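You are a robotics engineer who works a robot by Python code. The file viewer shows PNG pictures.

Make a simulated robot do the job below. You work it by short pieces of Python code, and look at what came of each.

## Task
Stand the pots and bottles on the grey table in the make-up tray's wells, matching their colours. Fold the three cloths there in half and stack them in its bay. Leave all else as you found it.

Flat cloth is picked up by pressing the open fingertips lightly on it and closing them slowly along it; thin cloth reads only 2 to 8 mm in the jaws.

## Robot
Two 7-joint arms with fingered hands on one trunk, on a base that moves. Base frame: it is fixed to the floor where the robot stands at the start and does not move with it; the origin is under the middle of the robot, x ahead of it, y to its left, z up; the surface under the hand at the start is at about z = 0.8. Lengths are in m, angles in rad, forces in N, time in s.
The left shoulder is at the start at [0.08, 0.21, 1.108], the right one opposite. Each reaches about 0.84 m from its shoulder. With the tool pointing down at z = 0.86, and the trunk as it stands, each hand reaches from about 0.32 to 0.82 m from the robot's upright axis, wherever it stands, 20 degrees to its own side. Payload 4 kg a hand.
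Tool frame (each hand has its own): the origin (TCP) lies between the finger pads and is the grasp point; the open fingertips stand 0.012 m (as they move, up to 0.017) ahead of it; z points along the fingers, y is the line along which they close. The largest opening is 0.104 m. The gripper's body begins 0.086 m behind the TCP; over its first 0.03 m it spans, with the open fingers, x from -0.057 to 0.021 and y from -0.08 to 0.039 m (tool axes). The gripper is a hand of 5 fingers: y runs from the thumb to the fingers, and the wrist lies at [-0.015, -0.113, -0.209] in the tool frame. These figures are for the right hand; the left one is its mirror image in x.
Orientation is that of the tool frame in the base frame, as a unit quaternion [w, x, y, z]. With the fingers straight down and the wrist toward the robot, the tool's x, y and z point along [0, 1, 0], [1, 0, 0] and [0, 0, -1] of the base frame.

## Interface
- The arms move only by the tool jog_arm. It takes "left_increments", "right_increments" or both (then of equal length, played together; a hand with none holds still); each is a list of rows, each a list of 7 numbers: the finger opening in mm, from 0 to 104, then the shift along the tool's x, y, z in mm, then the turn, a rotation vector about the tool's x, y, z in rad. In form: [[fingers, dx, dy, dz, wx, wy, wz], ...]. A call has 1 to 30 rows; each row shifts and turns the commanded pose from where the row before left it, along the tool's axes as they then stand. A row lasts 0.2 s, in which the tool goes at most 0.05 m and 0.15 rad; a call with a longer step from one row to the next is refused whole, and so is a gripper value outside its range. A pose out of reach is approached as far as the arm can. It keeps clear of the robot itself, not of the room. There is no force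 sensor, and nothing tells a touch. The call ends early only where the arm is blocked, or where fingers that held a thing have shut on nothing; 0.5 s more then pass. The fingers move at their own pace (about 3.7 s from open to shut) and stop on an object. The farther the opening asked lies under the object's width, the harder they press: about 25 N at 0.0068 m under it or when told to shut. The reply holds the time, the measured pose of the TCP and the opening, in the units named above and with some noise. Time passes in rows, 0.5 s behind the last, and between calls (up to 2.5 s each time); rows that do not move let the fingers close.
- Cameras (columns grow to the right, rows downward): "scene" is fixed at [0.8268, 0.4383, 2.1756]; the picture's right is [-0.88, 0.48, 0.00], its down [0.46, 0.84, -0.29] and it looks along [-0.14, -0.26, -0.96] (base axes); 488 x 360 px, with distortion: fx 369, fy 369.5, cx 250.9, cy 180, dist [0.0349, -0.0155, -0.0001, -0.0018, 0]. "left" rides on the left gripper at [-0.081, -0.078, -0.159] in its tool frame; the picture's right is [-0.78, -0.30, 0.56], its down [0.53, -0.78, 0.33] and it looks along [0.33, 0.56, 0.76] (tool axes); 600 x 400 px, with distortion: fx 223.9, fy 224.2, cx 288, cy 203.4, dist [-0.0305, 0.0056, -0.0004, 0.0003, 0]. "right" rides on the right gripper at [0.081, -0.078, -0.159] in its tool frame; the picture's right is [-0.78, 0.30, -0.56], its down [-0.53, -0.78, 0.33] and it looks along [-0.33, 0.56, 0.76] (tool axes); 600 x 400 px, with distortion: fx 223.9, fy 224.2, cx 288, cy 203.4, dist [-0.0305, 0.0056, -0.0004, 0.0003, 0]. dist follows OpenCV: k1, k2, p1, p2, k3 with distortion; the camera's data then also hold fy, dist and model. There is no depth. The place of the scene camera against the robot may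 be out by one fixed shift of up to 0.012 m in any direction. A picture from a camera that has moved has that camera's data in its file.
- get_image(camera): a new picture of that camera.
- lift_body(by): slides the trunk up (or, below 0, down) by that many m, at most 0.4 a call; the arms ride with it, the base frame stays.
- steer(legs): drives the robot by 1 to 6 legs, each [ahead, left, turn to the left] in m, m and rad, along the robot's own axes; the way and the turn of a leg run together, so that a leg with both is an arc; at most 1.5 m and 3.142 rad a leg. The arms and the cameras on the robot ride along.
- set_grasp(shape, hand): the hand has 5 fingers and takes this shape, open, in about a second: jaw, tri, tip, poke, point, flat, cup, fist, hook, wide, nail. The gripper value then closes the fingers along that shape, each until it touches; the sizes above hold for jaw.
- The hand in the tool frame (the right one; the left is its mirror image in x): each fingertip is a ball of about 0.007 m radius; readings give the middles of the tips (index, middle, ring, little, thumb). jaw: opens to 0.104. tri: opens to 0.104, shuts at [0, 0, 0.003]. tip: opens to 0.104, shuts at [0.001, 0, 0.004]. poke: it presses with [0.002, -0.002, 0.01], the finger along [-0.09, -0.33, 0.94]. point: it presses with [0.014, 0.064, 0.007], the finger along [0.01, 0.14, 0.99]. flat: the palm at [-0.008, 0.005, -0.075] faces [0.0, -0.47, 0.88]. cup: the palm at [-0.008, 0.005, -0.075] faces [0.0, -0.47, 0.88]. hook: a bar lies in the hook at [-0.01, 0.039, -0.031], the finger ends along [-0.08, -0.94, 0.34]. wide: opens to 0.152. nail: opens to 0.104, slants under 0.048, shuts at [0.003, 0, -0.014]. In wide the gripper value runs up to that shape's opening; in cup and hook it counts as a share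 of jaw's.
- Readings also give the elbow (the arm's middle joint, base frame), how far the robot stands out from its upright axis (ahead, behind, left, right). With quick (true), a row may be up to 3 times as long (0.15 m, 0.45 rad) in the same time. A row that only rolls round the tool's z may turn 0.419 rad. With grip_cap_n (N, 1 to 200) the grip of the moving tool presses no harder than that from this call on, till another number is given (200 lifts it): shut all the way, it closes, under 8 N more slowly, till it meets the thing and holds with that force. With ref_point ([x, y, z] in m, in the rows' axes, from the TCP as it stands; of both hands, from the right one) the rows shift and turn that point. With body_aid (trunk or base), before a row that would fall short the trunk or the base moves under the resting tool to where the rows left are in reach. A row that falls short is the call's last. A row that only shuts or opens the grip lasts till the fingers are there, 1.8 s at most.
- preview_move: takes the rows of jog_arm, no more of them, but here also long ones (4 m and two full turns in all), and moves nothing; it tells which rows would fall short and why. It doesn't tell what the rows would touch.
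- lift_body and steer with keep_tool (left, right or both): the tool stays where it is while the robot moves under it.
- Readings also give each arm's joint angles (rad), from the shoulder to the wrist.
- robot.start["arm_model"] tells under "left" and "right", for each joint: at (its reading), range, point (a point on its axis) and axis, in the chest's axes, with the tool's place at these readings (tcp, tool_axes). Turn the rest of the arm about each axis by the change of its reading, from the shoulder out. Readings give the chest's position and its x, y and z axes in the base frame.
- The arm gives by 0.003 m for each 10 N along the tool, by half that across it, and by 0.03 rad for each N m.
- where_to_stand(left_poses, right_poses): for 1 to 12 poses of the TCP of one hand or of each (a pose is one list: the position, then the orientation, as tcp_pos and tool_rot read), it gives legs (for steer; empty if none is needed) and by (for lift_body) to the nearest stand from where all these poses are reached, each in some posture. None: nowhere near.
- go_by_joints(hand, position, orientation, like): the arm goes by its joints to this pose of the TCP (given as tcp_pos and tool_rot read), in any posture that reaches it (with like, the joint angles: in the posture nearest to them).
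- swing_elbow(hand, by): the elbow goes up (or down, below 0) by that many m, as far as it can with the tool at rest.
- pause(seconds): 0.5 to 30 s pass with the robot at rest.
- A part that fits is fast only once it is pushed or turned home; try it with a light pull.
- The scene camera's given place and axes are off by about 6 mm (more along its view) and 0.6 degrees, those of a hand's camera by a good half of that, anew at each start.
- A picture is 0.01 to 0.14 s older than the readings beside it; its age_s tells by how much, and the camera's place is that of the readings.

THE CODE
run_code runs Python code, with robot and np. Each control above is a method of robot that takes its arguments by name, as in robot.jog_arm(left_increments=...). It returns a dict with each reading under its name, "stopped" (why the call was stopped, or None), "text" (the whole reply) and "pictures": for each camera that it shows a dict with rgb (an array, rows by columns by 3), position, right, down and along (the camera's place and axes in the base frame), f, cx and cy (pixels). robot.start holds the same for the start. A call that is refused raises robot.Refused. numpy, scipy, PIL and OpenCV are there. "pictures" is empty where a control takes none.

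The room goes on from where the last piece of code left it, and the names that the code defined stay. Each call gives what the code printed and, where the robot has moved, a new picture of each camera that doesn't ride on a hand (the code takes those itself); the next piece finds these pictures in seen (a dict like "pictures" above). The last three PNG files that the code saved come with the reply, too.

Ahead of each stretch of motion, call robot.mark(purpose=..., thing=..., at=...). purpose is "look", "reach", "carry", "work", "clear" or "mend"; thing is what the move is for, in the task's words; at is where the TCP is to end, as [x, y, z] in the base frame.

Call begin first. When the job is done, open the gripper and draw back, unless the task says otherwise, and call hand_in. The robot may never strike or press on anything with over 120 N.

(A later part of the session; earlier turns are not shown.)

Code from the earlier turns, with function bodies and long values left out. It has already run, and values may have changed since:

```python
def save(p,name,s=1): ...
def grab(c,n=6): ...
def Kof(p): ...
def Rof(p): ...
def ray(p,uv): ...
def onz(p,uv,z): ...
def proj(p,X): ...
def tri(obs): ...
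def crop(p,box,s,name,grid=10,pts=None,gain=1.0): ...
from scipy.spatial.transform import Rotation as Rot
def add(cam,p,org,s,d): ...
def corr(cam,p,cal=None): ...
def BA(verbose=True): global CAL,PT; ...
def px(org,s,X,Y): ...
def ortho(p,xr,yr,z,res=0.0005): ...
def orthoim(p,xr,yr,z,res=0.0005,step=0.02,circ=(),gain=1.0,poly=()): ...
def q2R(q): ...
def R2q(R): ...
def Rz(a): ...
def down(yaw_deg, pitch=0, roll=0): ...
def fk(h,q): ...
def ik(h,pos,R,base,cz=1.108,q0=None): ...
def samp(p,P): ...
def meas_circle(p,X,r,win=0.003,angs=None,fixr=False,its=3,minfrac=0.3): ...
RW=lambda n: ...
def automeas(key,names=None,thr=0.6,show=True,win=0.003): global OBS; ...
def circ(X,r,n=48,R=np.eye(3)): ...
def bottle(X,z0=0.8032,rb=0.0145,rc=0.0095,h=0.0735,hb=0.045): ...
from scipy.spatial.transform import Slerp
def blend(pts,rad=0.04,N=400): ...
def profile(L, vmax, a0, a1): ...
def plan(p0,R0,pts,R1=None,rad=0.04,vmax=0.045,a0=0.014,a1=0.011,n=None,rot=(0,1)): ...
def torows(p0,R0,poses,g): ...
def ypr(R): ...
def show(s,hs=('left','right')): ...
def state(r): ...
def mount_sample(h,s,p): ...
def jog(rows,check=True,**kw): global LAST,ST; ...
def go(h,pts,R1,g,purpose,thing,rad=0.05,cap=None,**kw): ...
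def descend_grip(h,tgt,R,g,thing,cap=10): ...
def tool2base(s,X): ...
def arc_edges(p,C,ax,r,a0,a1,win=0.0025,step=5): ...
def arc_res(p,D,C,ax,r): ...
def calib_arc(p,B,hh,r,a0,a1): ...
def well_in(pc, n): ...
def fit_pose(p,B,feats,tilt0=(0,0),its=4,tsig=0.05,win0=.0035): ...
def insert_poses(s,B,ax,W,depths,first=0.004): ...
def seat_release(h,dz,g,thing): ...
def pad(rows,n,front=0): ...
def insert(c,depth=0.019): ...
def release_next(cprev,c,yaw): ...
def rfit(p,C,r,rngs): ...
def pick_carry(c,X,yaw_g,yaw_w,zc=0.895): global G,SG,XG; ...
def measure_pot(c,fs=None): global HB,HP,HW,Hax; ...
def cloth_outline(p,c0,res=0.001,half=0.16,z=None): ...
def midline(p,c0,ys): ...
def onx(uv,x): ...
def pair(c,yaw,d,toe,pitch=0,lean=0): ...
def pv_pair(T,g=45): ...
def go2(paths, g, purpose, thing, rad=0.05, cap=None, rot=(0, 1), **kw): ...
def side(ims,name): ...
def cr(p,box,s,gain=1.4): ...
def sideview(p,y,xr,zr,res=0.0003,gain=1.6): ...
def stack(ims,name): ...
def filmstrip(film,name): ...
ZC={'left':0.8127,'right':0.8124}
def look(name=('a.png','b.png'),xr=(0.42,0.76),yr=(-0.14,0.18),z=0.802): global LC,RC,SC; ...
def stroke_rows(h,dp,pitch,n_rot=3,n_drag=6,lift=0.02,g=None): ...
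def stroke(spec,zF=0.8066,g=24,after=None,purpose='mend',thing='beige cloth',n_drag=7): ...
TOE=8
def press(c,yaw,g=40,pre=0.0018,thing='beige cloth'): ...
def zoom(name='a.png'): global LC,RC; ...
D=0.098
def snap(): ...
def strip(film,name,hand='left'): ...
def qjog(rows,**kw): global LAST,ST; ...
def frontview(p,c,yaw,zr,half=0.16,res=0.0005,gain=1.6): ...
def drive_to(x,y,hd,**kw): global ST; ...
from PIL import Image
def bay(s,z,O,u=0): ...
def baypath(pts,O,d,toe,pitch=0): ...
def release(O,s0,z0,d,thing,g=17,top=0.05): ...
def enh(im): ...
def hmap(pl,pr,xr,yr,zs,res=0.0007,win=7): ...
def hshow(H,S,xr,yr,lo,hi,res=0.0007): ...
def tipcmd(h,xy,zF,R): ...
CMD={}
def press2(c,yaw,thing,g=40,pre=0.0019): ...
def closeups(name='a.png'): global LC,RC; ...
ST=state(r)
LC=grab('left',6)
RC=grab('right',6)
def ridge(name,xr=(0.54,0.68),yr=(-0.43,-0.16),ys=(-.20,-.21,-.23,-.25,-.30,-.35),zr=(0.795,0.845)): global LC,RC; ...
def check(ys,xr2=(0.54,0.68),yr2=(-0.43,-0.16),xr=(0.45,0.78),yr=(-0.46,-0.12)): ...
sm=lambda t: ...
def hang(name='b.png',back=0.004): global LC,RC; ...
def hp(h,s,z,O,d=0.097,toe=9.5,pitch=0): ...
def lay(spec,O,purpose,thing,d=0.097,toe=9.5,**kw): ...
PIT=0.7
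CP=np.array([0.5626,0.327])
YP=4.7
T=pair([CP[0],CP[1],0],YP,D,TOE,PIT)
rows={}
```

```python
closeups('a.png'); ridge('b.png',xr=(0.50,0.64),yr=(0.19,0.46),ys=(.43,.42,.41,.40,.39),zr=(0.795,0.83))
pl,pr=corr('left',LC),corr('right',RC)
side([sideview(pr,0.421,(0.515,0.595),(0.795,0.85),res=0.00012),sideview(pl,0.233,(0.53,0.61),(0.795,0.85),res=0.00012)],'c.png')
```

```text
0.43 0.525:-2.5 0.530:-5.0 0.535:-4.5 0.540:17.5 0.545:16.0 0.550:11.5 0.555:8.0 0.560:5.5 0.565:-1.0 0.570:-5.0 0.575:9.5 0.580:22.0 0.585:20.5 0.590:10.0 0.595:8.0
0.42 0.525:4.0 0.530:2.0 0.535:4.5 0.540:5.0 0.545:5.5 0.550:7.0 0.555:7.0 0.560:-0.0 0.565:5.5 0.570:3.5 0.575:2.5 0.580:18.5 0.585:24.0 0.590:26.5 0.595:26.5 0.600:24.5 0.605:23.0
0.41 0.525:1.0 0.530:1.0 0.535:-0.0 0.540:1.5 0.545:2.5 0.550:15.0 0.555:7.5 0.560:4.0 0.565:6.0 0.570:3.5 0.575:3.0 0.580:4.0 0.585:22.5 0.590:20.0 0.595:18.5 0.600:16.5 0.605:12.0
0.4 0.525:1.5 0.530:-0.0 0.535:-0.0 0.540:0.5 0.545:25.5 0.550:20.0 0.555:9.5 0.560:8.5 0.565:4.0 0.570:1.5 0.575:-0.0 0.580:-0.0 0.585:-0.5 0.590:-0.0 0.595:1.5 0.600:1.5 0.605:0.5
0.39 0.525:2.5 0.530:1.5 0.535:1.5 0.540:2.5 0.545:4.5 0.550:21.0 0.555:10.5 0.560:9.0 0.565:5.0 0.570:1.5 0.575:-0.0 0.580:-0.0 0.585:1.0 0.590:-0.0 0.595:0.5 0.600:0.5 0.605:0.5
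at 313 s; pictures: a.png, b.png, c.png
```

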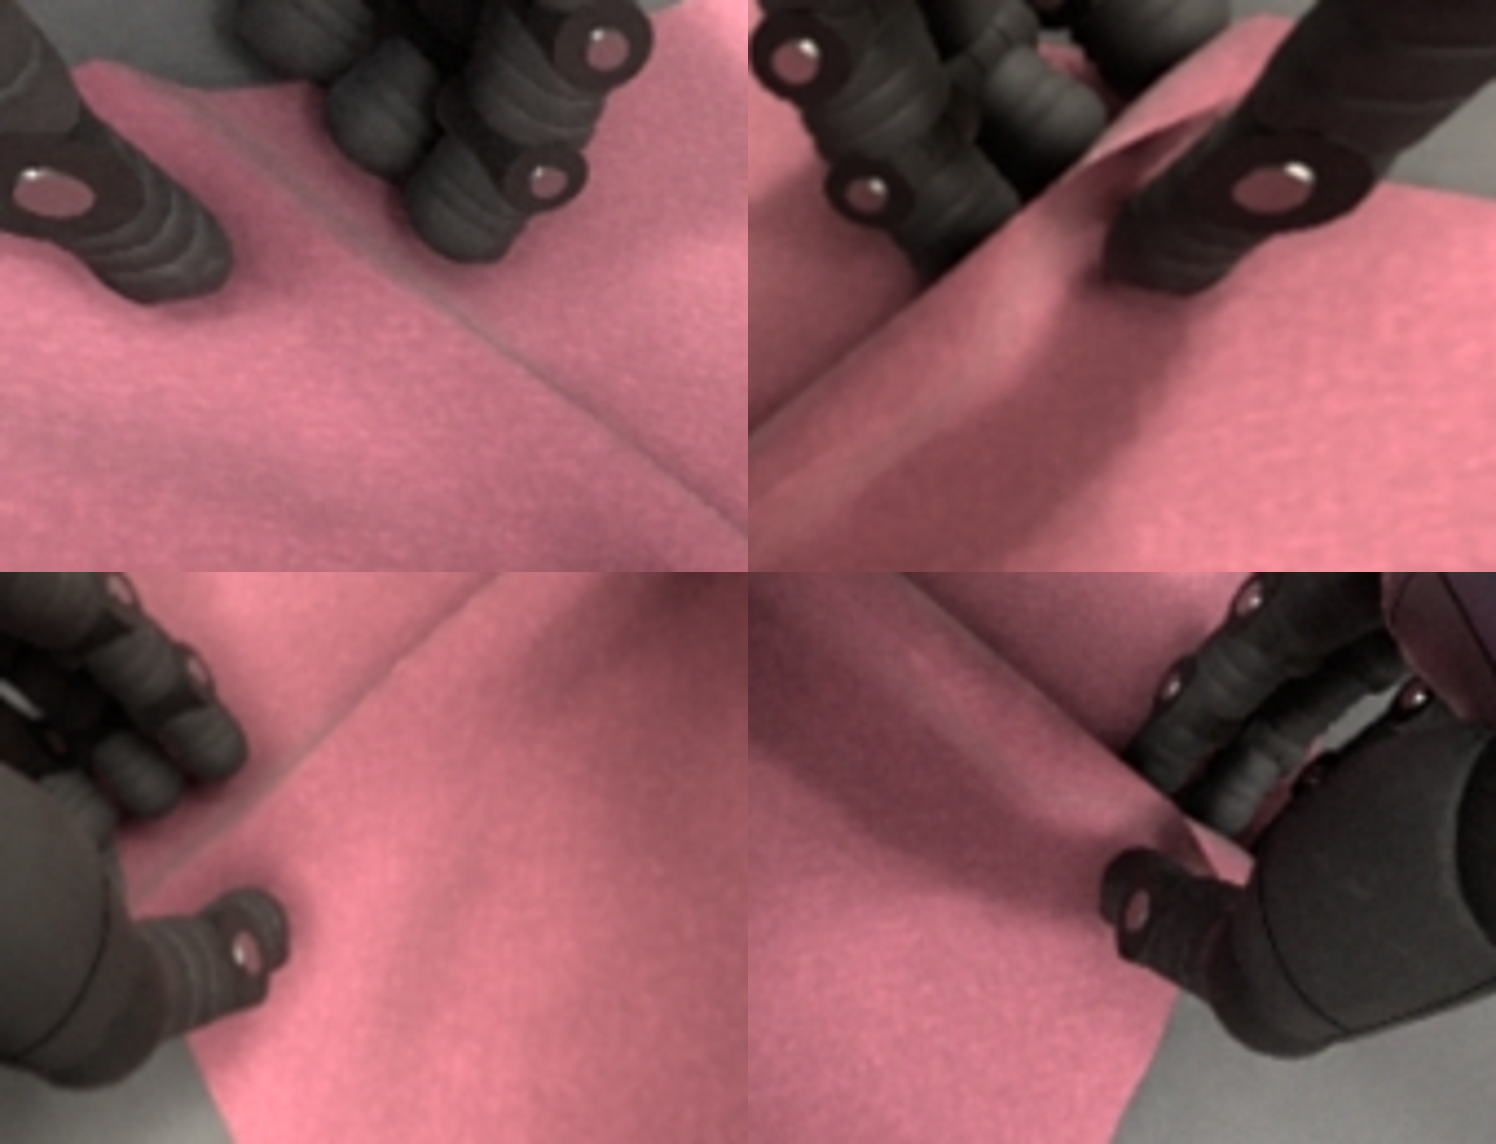

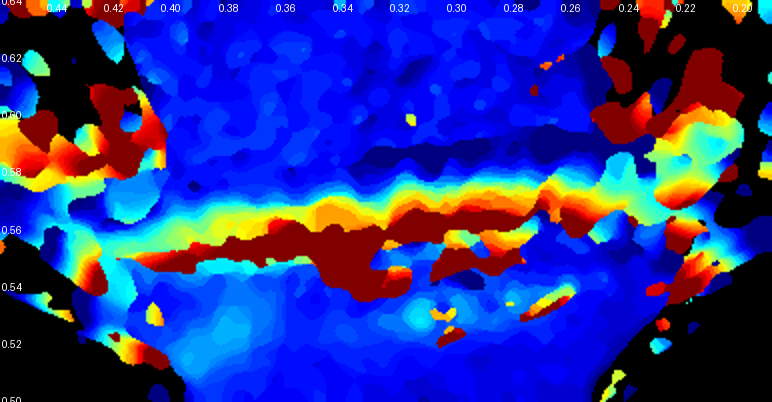

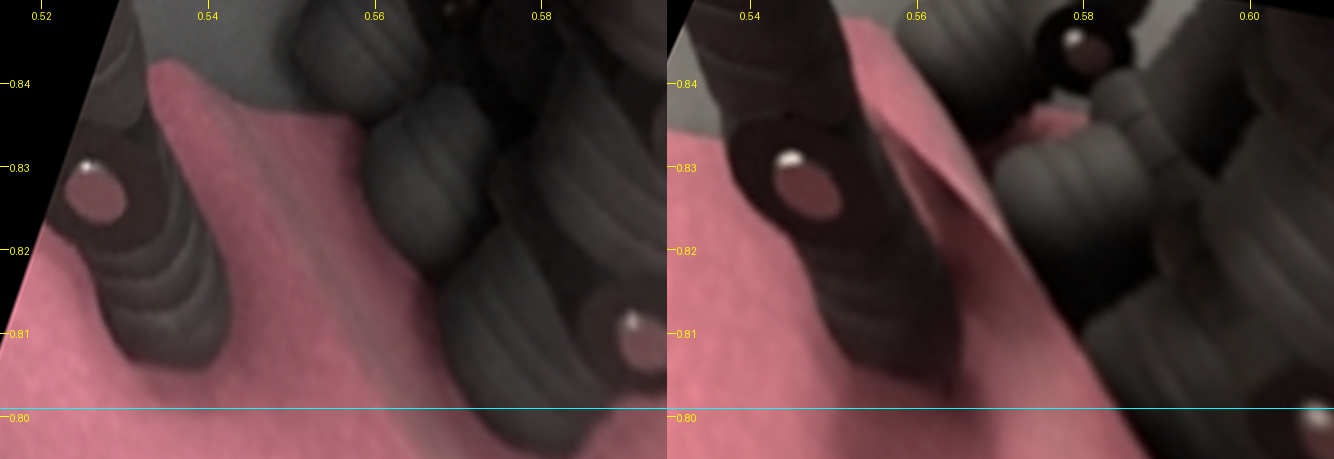

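```python
p0,R0=CMD['left']; th=np.array([0,-.0185,.0029]); P0=p0+R0@th; print(P0)
R=down(YP-TOE,8.0); a=np.r_[P0[:2],0.8082]; fw=Rz(np.radians(2))@np.array([1.,0,0])
Rs=Slerp([0,1],Rot.from_matrix([R0,R]))([.5,1]).as_matrix()
pl_=[(a+fw*.0005-Rs[0]@th,Rs[0]),(a+fw*.002-R@th,R)]+[(a+fw*d-R@th,R) for d in(.006,.011,.0145,.0155)]
pr0,Rr=CMD['right']; pr_=[(pr0+[0,0,.0022],Rr)]*6
robot.mark(purpose='work',thing='pink cloth',at=list(map(float,pr_[-1][0])))
qjog({'left':torows(p0,R0,pl_,22),'right':torows(pr0,Rr,pr_,[22,0])}); CMD['left']=pl_[-1]; CMD['right']=pr_[-1]
show(ST); print({h:(ST[h]['p']-CMD[h][0])*1000 for h in CMD}, ST['left']['p']+ST['left']['R']@ST['left']['tips'][4])
check((.42,.41,.40,.39),xr2=(0.50,0.64),yr2=(0.19,0.46),xr=(0.42,0.74),yr=(0.16,0.50))
```

```text
[0.53613738 0.42573841 0.8083764 ]
stopped: stopped in row 6 (left hand): the held thing left the tool; the commanded pose is now the measured one
left p [0.5689 0.4249 0.8143] ypr [-3.25  7.79  0.06] w 21.3 el [0.32, 0.719, 0.937] q [ 0.86  0.96 -1.72  2.11  0.28 -1.38  1.08] 
   tips [[-5.8, 18.0, 4.4], [11.3, 18.0, 3.7], [27.9, 18.9, 1.5], [43.1, 21.5, -12.1], [-0.1, -16.1, 1.9]]
right p [0.5707 0.2294 0.8139] ypr [12.59  0.66  0.09] w 1.6 el [0.428, -0.108, 0.992] q [ 0.81  1.16 -1.73  2.11  0.52 -1.4   1.22] 
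   tips [[7.3, 6.5, 4.0], [-11.1, 6.7, 4.9], [-28.3, 1.1, 0.6], [-42.1, 3.2, -12.2], [0.7, -7.5, 1.7]]
t 315.4 base [0.1307 0.2902 0.091 ]
{'right': array([0.07002615, 0.07046391, 0.5       ]), 'left': array([-0.61458183, -0.34801798,  0.65352023])} [0.55322574 0.42569294 0.81023566]
0.42 0.525:40.5 0.530:-1.0 0.535:-1.0 0.540:24.5 0.545:3.0 0.550:2.0 0.555:5.0 0.560:6.0 0.565:7.0 0.570:6.5 0.575:2.0 0.580:-0.0 0.585:6.5 0.590:5.0 0.595:48.0 0.600:32.0
0.41 0.525:-0.5 0.530:0.5 0.535:-0.5 0.540:-0.5 0.545:-0.5 0.550:0.5 0.555:1.5 0.560:1.5 0.565:3.5 0.570:7.0 0.575:5.0 0.580:7.5 0.585:6.5 0.590:6.5 0.595:6.5 0.600:26.0 0.605:25.5
0.4 0.525:1.5 0.530:1.5 0.535:0.5 0.540:-0.5 0.545:-0.0 0.550:-0.0 0.555:-0.5 0.560:3.0 0.565:4.5 0.570:44.5 0.575:16.5 0.580:11.5 0.585:-0.0 0.590:-0.0 0.595:-1.5 0.600:-0.0 0.605:-1.0
0.39 0.525:2.0 0.530:2.0 0.535:2.0 0.540:1.0 0.545:-0.0 0.550:-0.5 0.555:-0.0 0.560:2.0 0.565:6.5 0.570:8.5 0.575:35.0 0.580:16.5 0.585:-1.0 0.590:-2.0 0.595:-1.0 0.600:-1.0 0.605:-0.0
at 315 s; pictures: scene, a.png, b.png, c.png
```

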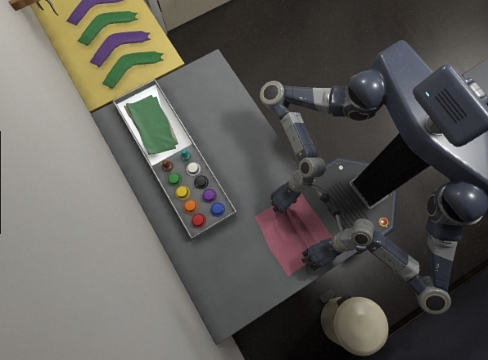

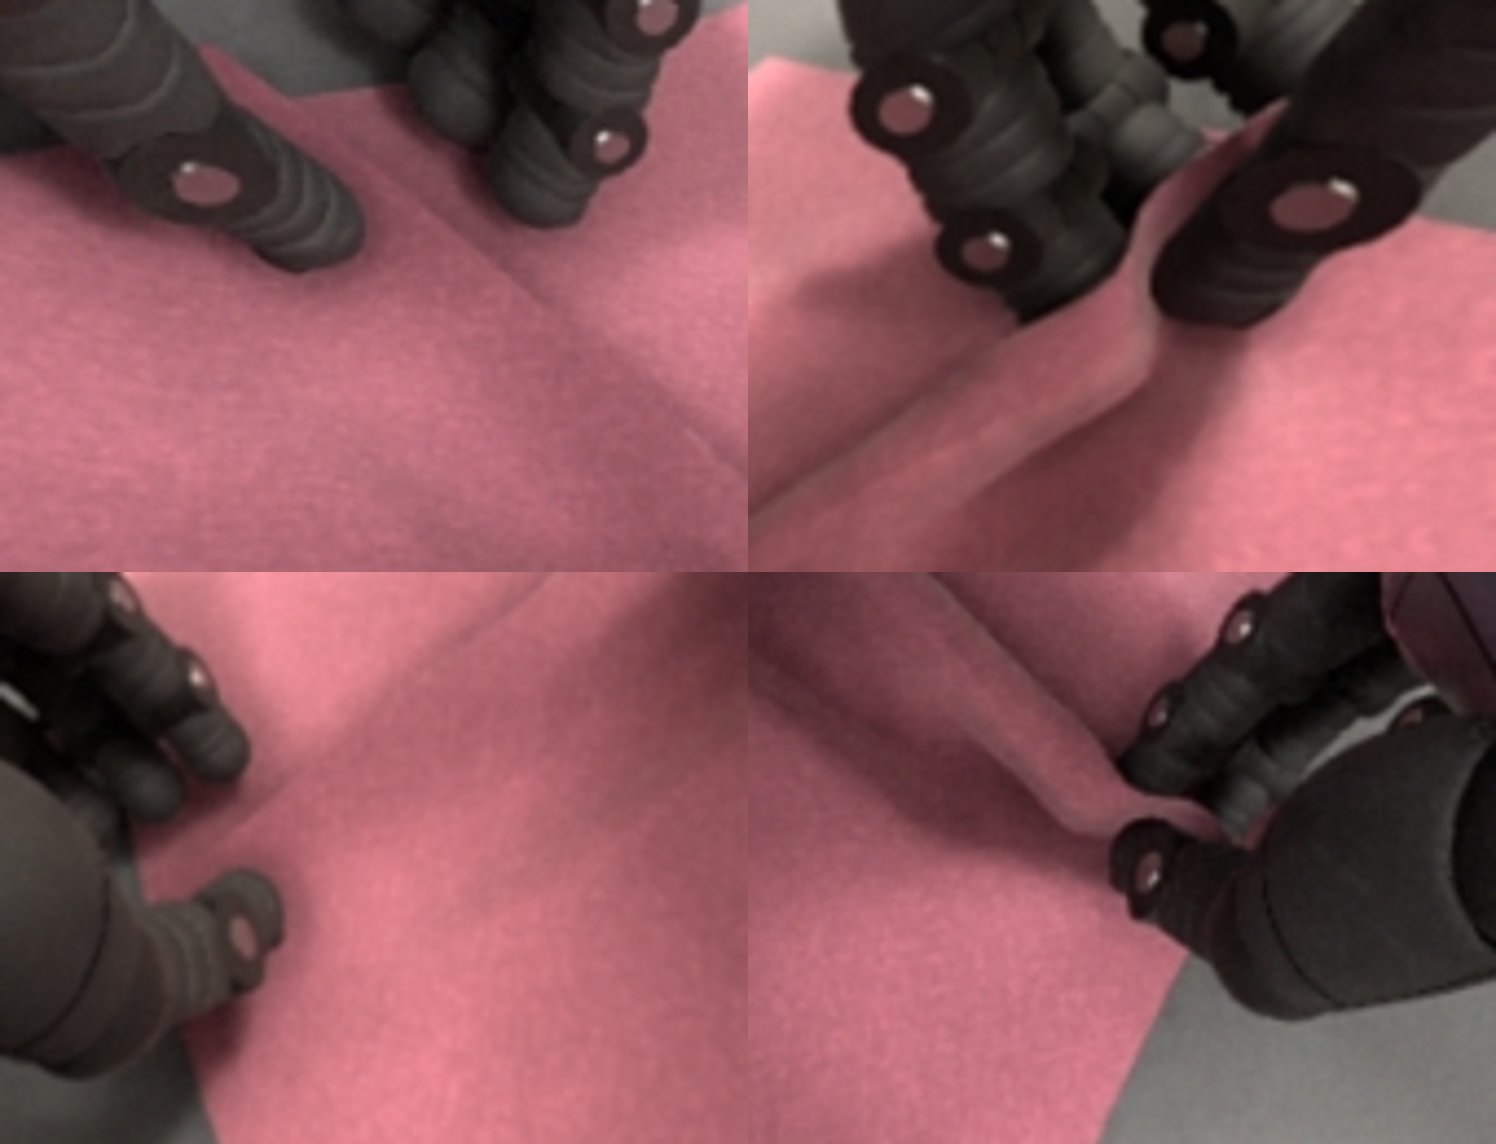

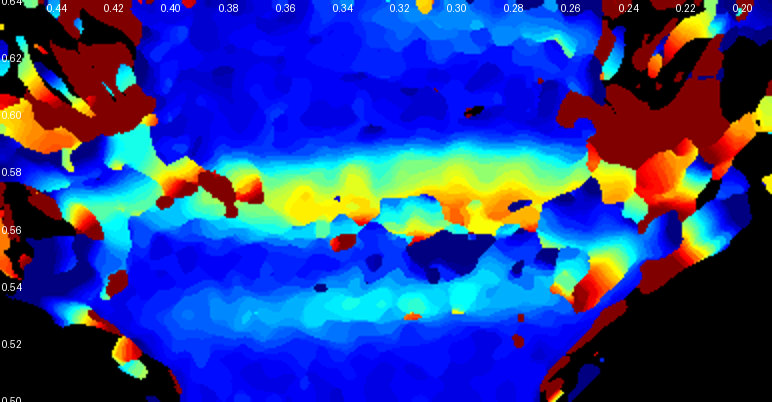

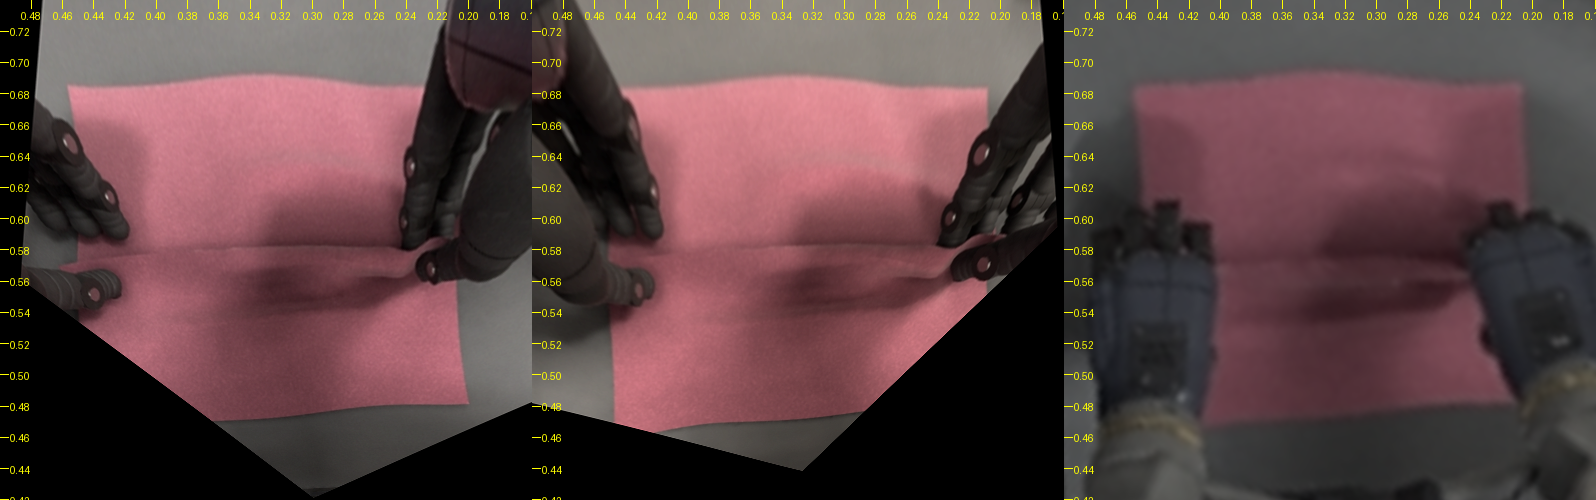

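```python
h='left'; p0,R0=ST[h]['p'],ST[h]['R']; R=down(YP-TOE,PIT); A=np.array([0.5675,0.425,ZC[h]+0.0003])
Rs=Slerp([0,1],Rot.from_matrix([R0,R]))([.4,.85,1]).as_matrix()
poses=[(p0+[-.0005,0,.0003],Rs[0]),(A+[0,0,.0005],Rs[1]),(A,R)]
robot.mark(purpose='work',thing='pink cloth',at=list(map(float,A)))
qjog({h:torows(p0,R0,poses,[21.3,21.3,17])+[[0,0,0,0,0,0,0]]},grip_cap_n=12)
show(ST); closeups('a.png')
```

```text
left p [0.567  0.4242 0.8145] ypr [-3.32  0.9  -0.22] w 0.0 el [0.336, 0.714, 0.9431] q [ 0.79  0.99 -1.61  2.05  0.46 -1.45  1.02] 
   tips [[-6.8, 4.4, 4.4], [10.6, 2.6, 4.9], [27.2, -0.7, 0.3], [42.3, 2.0, -11.4], [-0.7, -6.3, 4.0]]
right p [0.5704 0.2293 0.8139] ypr [12.59  0.66  0.09] w 1.4 el [0.428, -0.108, 0.991] q [ 0.81  1.16 -1.73  2.11  0.52 -1.4   1.22] 
   tips [[6.8, 7.6, 3.0], [-11.1, 6.7, 4.9], [-28.3, 1.1, 0.6], [-42.3, 2.6, -11.7], [0.7, -7.5, 1.7]]
t 318.2 base [0.1306 0.2902 0.091 ]
at 318 s; pictures: scene, a.png
```

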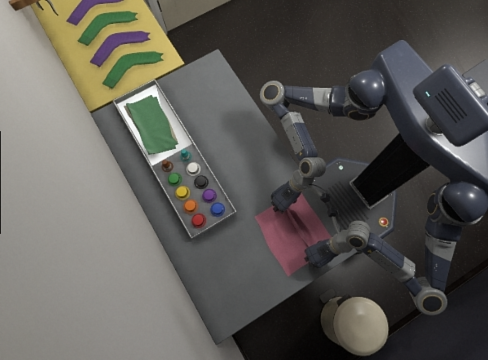

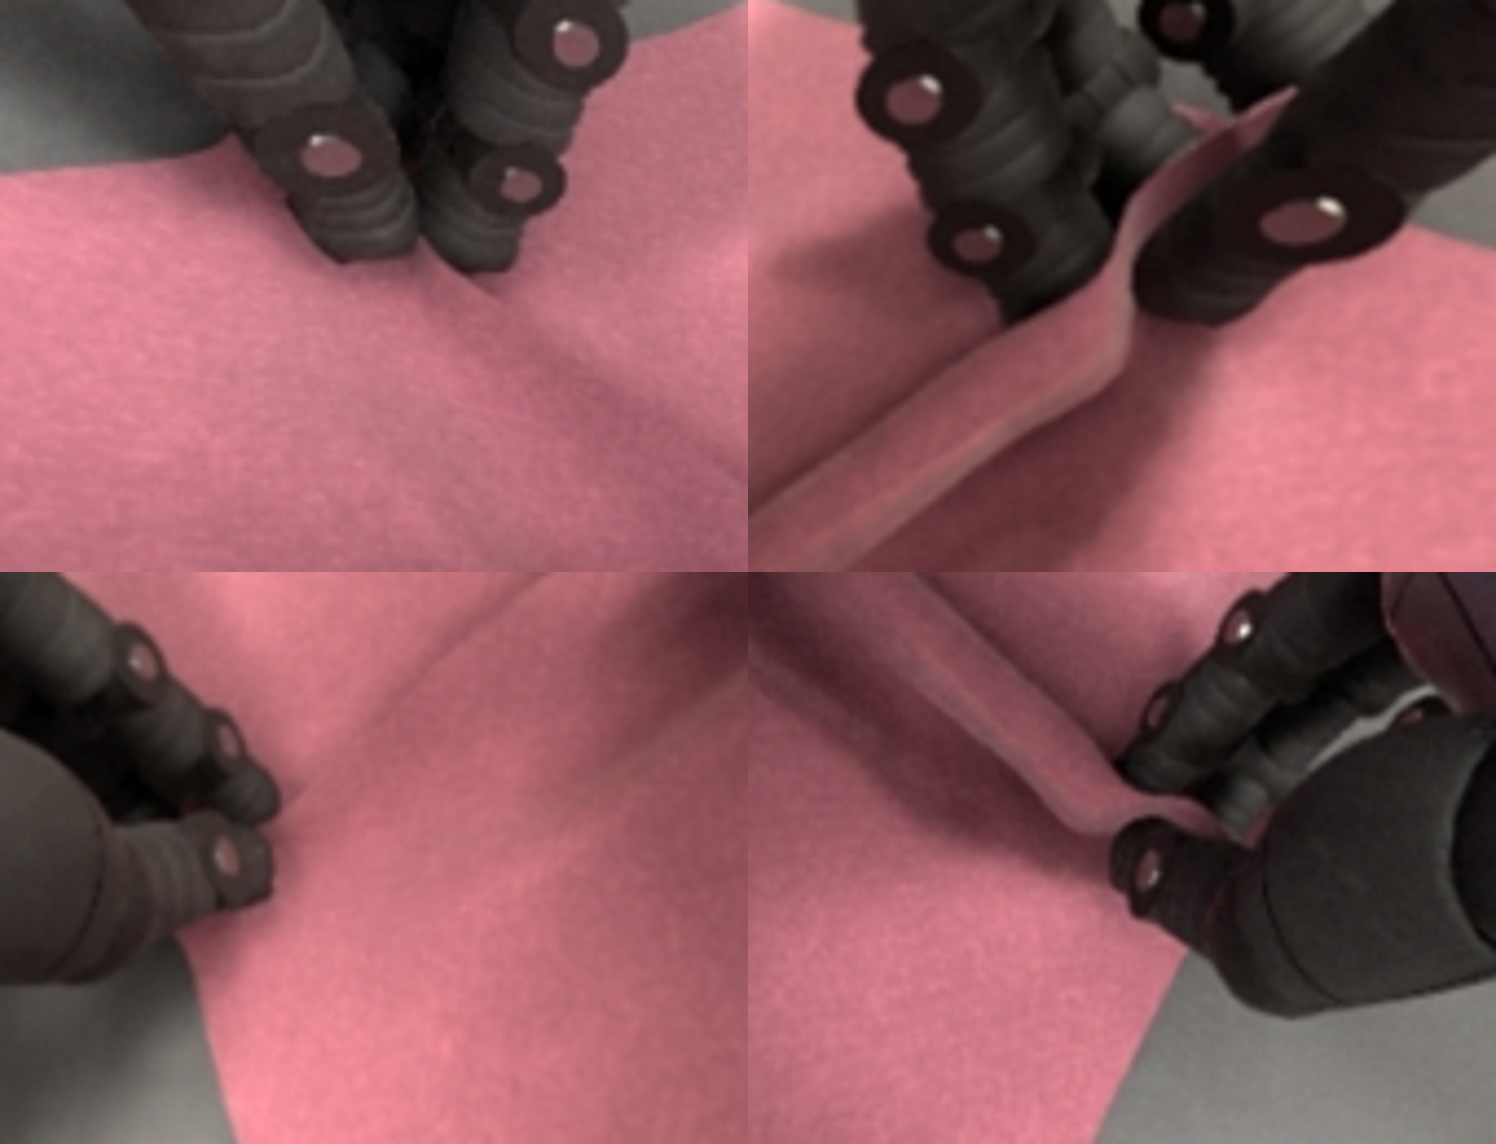

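```python
CMD['left']=(A,R); CMD['right']=(ST['right']['p'].copy(),ST['right']['R'].copy())
rows={}
for h in CMD:
    p0,R0=CMD[h]; poses=[(p0+[0,0,z],R0) for z in(.003,.009,.016,.020)]
    rows[h]=torows(p0,R0,poses,0); CMD[h]=poses[-1]
robot.mark(purpose='carry',thing='pink cloth',at=list(map(float,CMD['right'][0])))
qjog(rows); show(ST)
check((.42,.41,.40,.39,.36),xr2=(0.50,0.64),yr2=(0.19,0.46),xr=(0.42,0.74),yr=(0.16,0.50))
```

```text
left p [0.5665 0.4247 0.8329] ypr [-3.32  0.89 -0.06] w 0.0 el [0.344, 0.713, 0.95] q [ 0.77  1.02 -1.54  2.08  0.51 -1.51  1.01] 
   tips [[-8.3, 5.8, 5.0], [10.9, 1.2, 3.8], [27.2, -0.7, 0.3], [42.3, 2.0, -11.4], [-1.4, -5.7, 3.5]]
right p [0.571  0.2292 0.8338] ypr [12.59  0.66  0.09] w 1.4 el [0.433, -0.107, 0.999] q [ 0.8   1.19 -1.66  2.13  0.59 -1.45  1.2 ] 
   tips [[7.5, 6.5, 4.2], [-11.1, 6.7, 4.9], [-28.3, 1.1, 0.6], [-42.3, 2.6, -11.7], [0.0, -6.9, 2.0]]
t 319.5 base [0.1306 0.2902 0.091 ]
0.42 0.525:2.0 0.530:2.0 0.535:4.0 0.540:5.5 0.545:5.5 0.550:22.5 0.555:21.5 0.560:22.5 0.565:24.5 0.570:18.5 0.575:48.0 0.580:44.0 0.585:48.0 0.590:47.5 0.595:-6.5 0.600:-6.5 0.605:42.5
0.41 0.525:0.5 0.530:2.0 0.535:2.0 0.540:2.0 0.545:4.0 0.550:4.5 0.555:6.5 0.560:24.5 0.565:23.0 0.570:23.0 0.575:22.0 0.580:21.5 0.585:40.5 0.590:1.0 0.595:-6.5 0.600:45.5 0.605:44.0
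0.4 0.525:1.5 0.530:0.5 0.535:0.5 0.540:2.0 0.545:1.5 0.550:3.0 0.555:5.0 0.560:5.5 0.565:17.5 0.570:13.5 0.575:24.0 0.580:13.0 0.585:9.5 0.590:40.5 0.595:6.5 0.600:4.5 0.605:2.5
0.39 0.525:-0.0 0.530:0.5 0.535:0.5 0.540:0.5 0.545:1.0 0.550:2.0 0.555:2.5 0.560:34.5 0.565:28.5 0.570:26.5 0.575:21.5 0.580:14.0 0.585:6.0 0.590:3.5 0.595:3.0 0.600:2.5 0.605:1.0
0.36 0.525:-0.0 0.530:-1.0 0.535:-0.0 0.540:0.5 0.545:0.5 0.550:0.5 0.555:25.0 0.560:8.0 0.565:48.0 0.570:42.0 0.580:7.5 0.585:4.5 0.590:2.5 0.595:2.5 0.600:1.5 0.605:-0.0
at 320 s; pictures: scene, a.png, b.png, c.png
```

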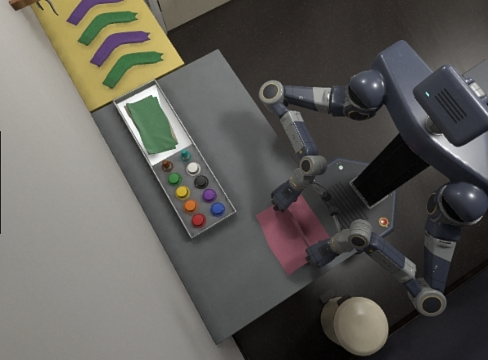

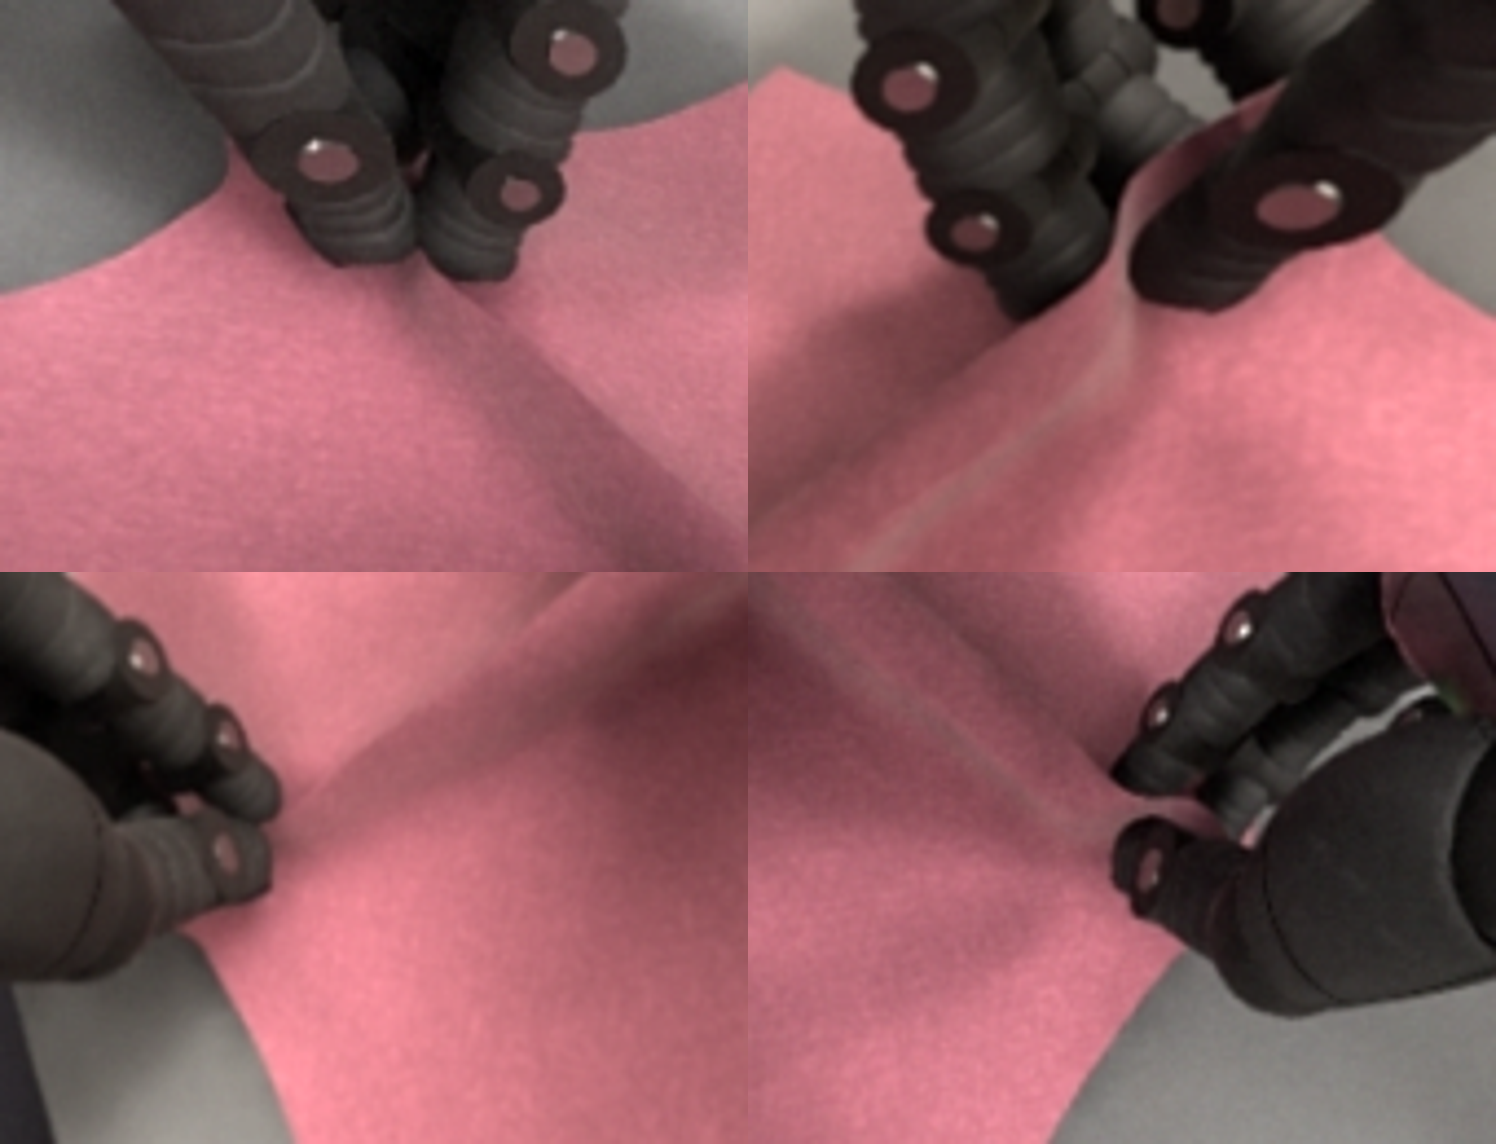

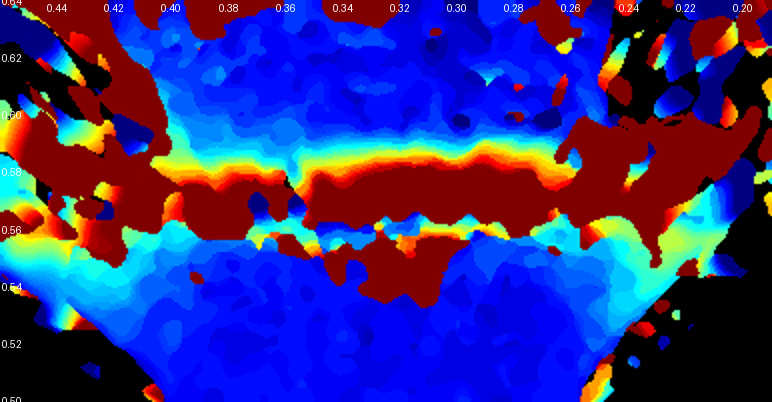

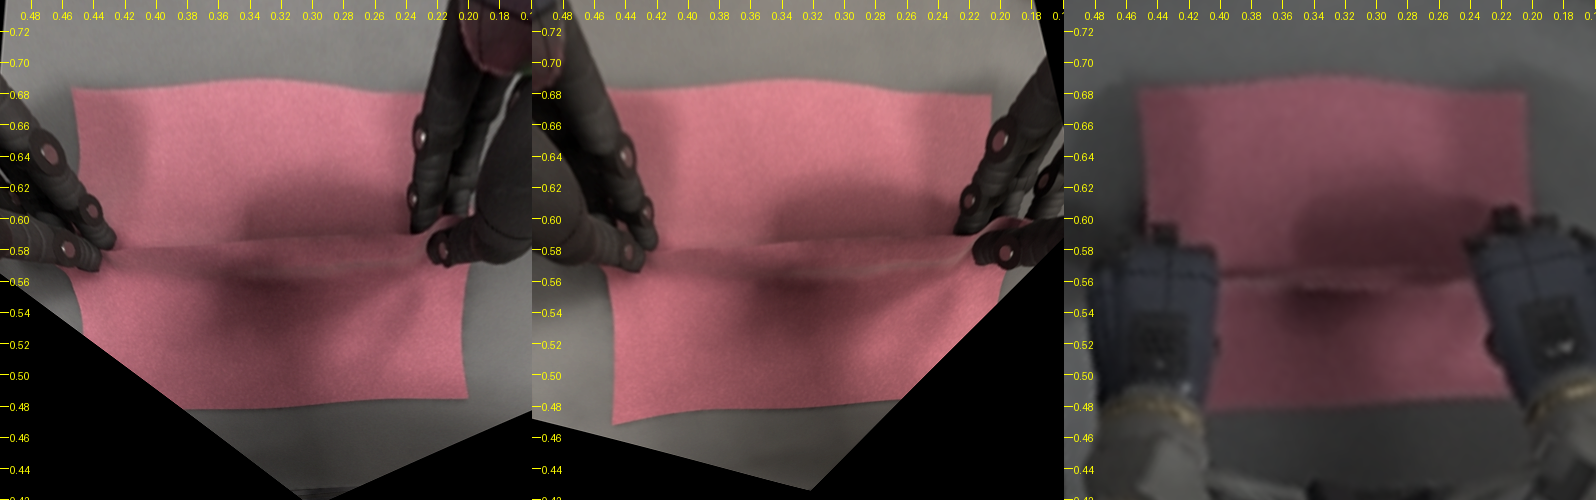

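```python
b=ST['base']; cH=b[:2]+0.492*np.array([np.cos(b[2]),np.sin(b[2])])
T=pair([cH[0],cH[1],0.992],np.degrees(b[2]),0.0972,8.5,0)
rows={}
for h in T:
    p0,R0=CMD[h]; poses=plan(p0,R0,[p0+[0.002,0,.095],T[h][0]],T[h][1],rad=.05,vmax=.018,a0=.005,a1=.004,n=14)
    rows[h]=torows(p0,R0,poses,0); CMD[h]=poses[-1]
robot.mark(purpose='carry',thing='pink cloth',at=list(map(float,CMD['right'][0])))
jog(rows); show(ST)
def hang(name='b.png',back=0.002,yaw=3):
    global LC,RC
    LC=grab('left',3);RC=grab('right',3)
    c=(ST['left']['p']+ST['right']['p'])/2
    side([frontview(corr('left',LC),c[:2]-[back,0],yaw,(0.82,1.02),half=.18),frontview(corr('right',RC),c[:2]-[back,0],yaw,(0.82,1.02),half=.18)],name)
    side([cr(RC,(0,0,400,400),1.9),cr(LC,(200,0,600,400),1.9)],'a.png')
hang(yaw=5.2)
```

```text
left p [0.6111 0.4313 0.9921] ypr [-3.4   0.24  0.09] w 0.0 el [0.417, 0.697, 1.045] q [ 0.55  1.39 -1.05  1.89  0.96 -1.77  0.9 ] 
   tips [[-8.3, 5.8, 5.0], [10.9, 1.2, 3.8], [27.2, -0.7, 0.3], [42.3, 2.0, -11.4], [-1.4, -5.7, 3.5]]
right p [0.6296 0.2384 0.9916] ypr [13.65  0.13  0.39] w 1.4 el [0.481, -0.079, 1.084] q [ 0.62  1.52 -1.16  1.89  1.07 -1.64  0.98] 
   tips [[7.5, 6.5, 4.2], [-11.1, 6.7, 4.9], [-28.3, 1.1, 0.6], [-42.3, 2.6, -11.7], [-0.1, -5.9, 2.0]]
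t 323.0 base [0.1306 0.2902 0.091 ]
at 324 s; pictures: scene, b.png, a.png
```

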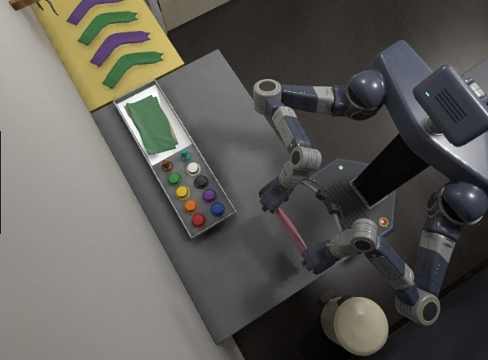

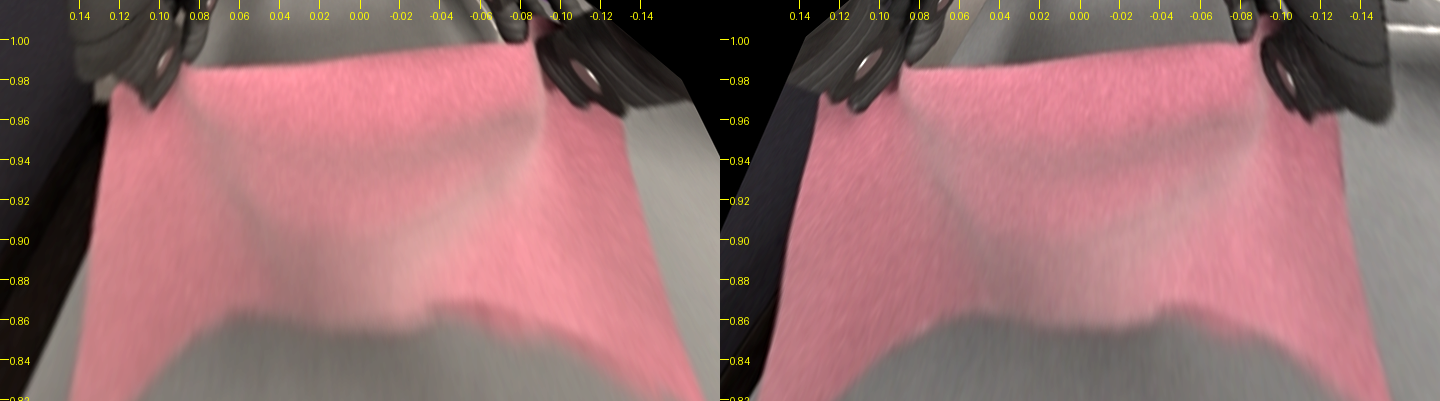

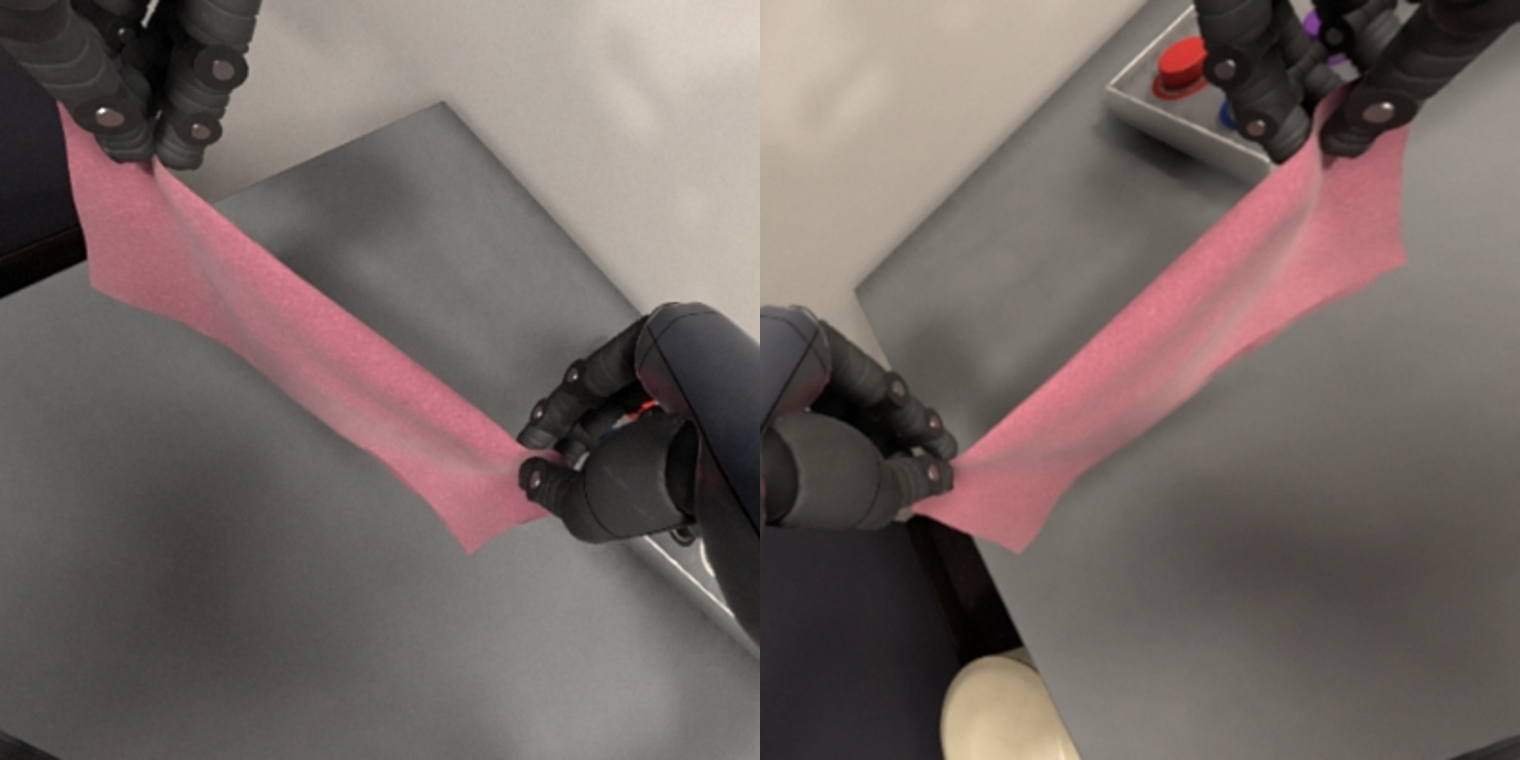

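```python
robot.mark(purpose='carry',thing='pink cloth',at=[0.670,-0.416,0.992])
drive_to(0.174,-0.345,0.053); show(ST)
hang()
im=Image.new('RGB',(1280,1280))
im.paste(cr(RC,(20,40,180,200),4,1.5),(0,0)); im.paste(cr(LC,(260,180,420,340),4,1.5),(640,0))
im.paste(cr(RC,(170,180,330,340),4,1.5),(0,640)); im.paste(cr(LC,(420,50,580,210),4,1.5),(640,640)); im.save('c.png')
```

```text
left p [ 0.661  -0.2197  0.9922] ypr [-5.51  0.32  0.02] w 0.0 el [0.477, 0.052, 1.045] q [ 0.55  1.39 -1.05  1.89  0.96 -1.77  0.9 ] 
   tips [[-8.3, 5.8, 5.0], [10.9, 1.2, 3.8], [27.2, -0.7, 0.3], [42.3, 2.0, -11.4], [-1.4, -5.7, 3.5]]
right p [ 0.6726 -0.4135  0.9919] ypr [11.45 -0.32  0.03] w 1.1 el [0.514, -0.724, 1.086] q [ 0.62  1.52 -1.16  1.88  1.08 -1.65  0.98] 
   tips [[7.5, 6.5, 4.2], [-11.1, 6.7, 4.9], [-28.3, 1.1, 0.6], [-42.3, 2.6, -11.7], [-0.1, -5.9, 2.0]]
t 327.7 base [ 0.1821 -0.3471  0.054 ]
at 328 s; pictures: scene, b.png, a.png, c.png
```

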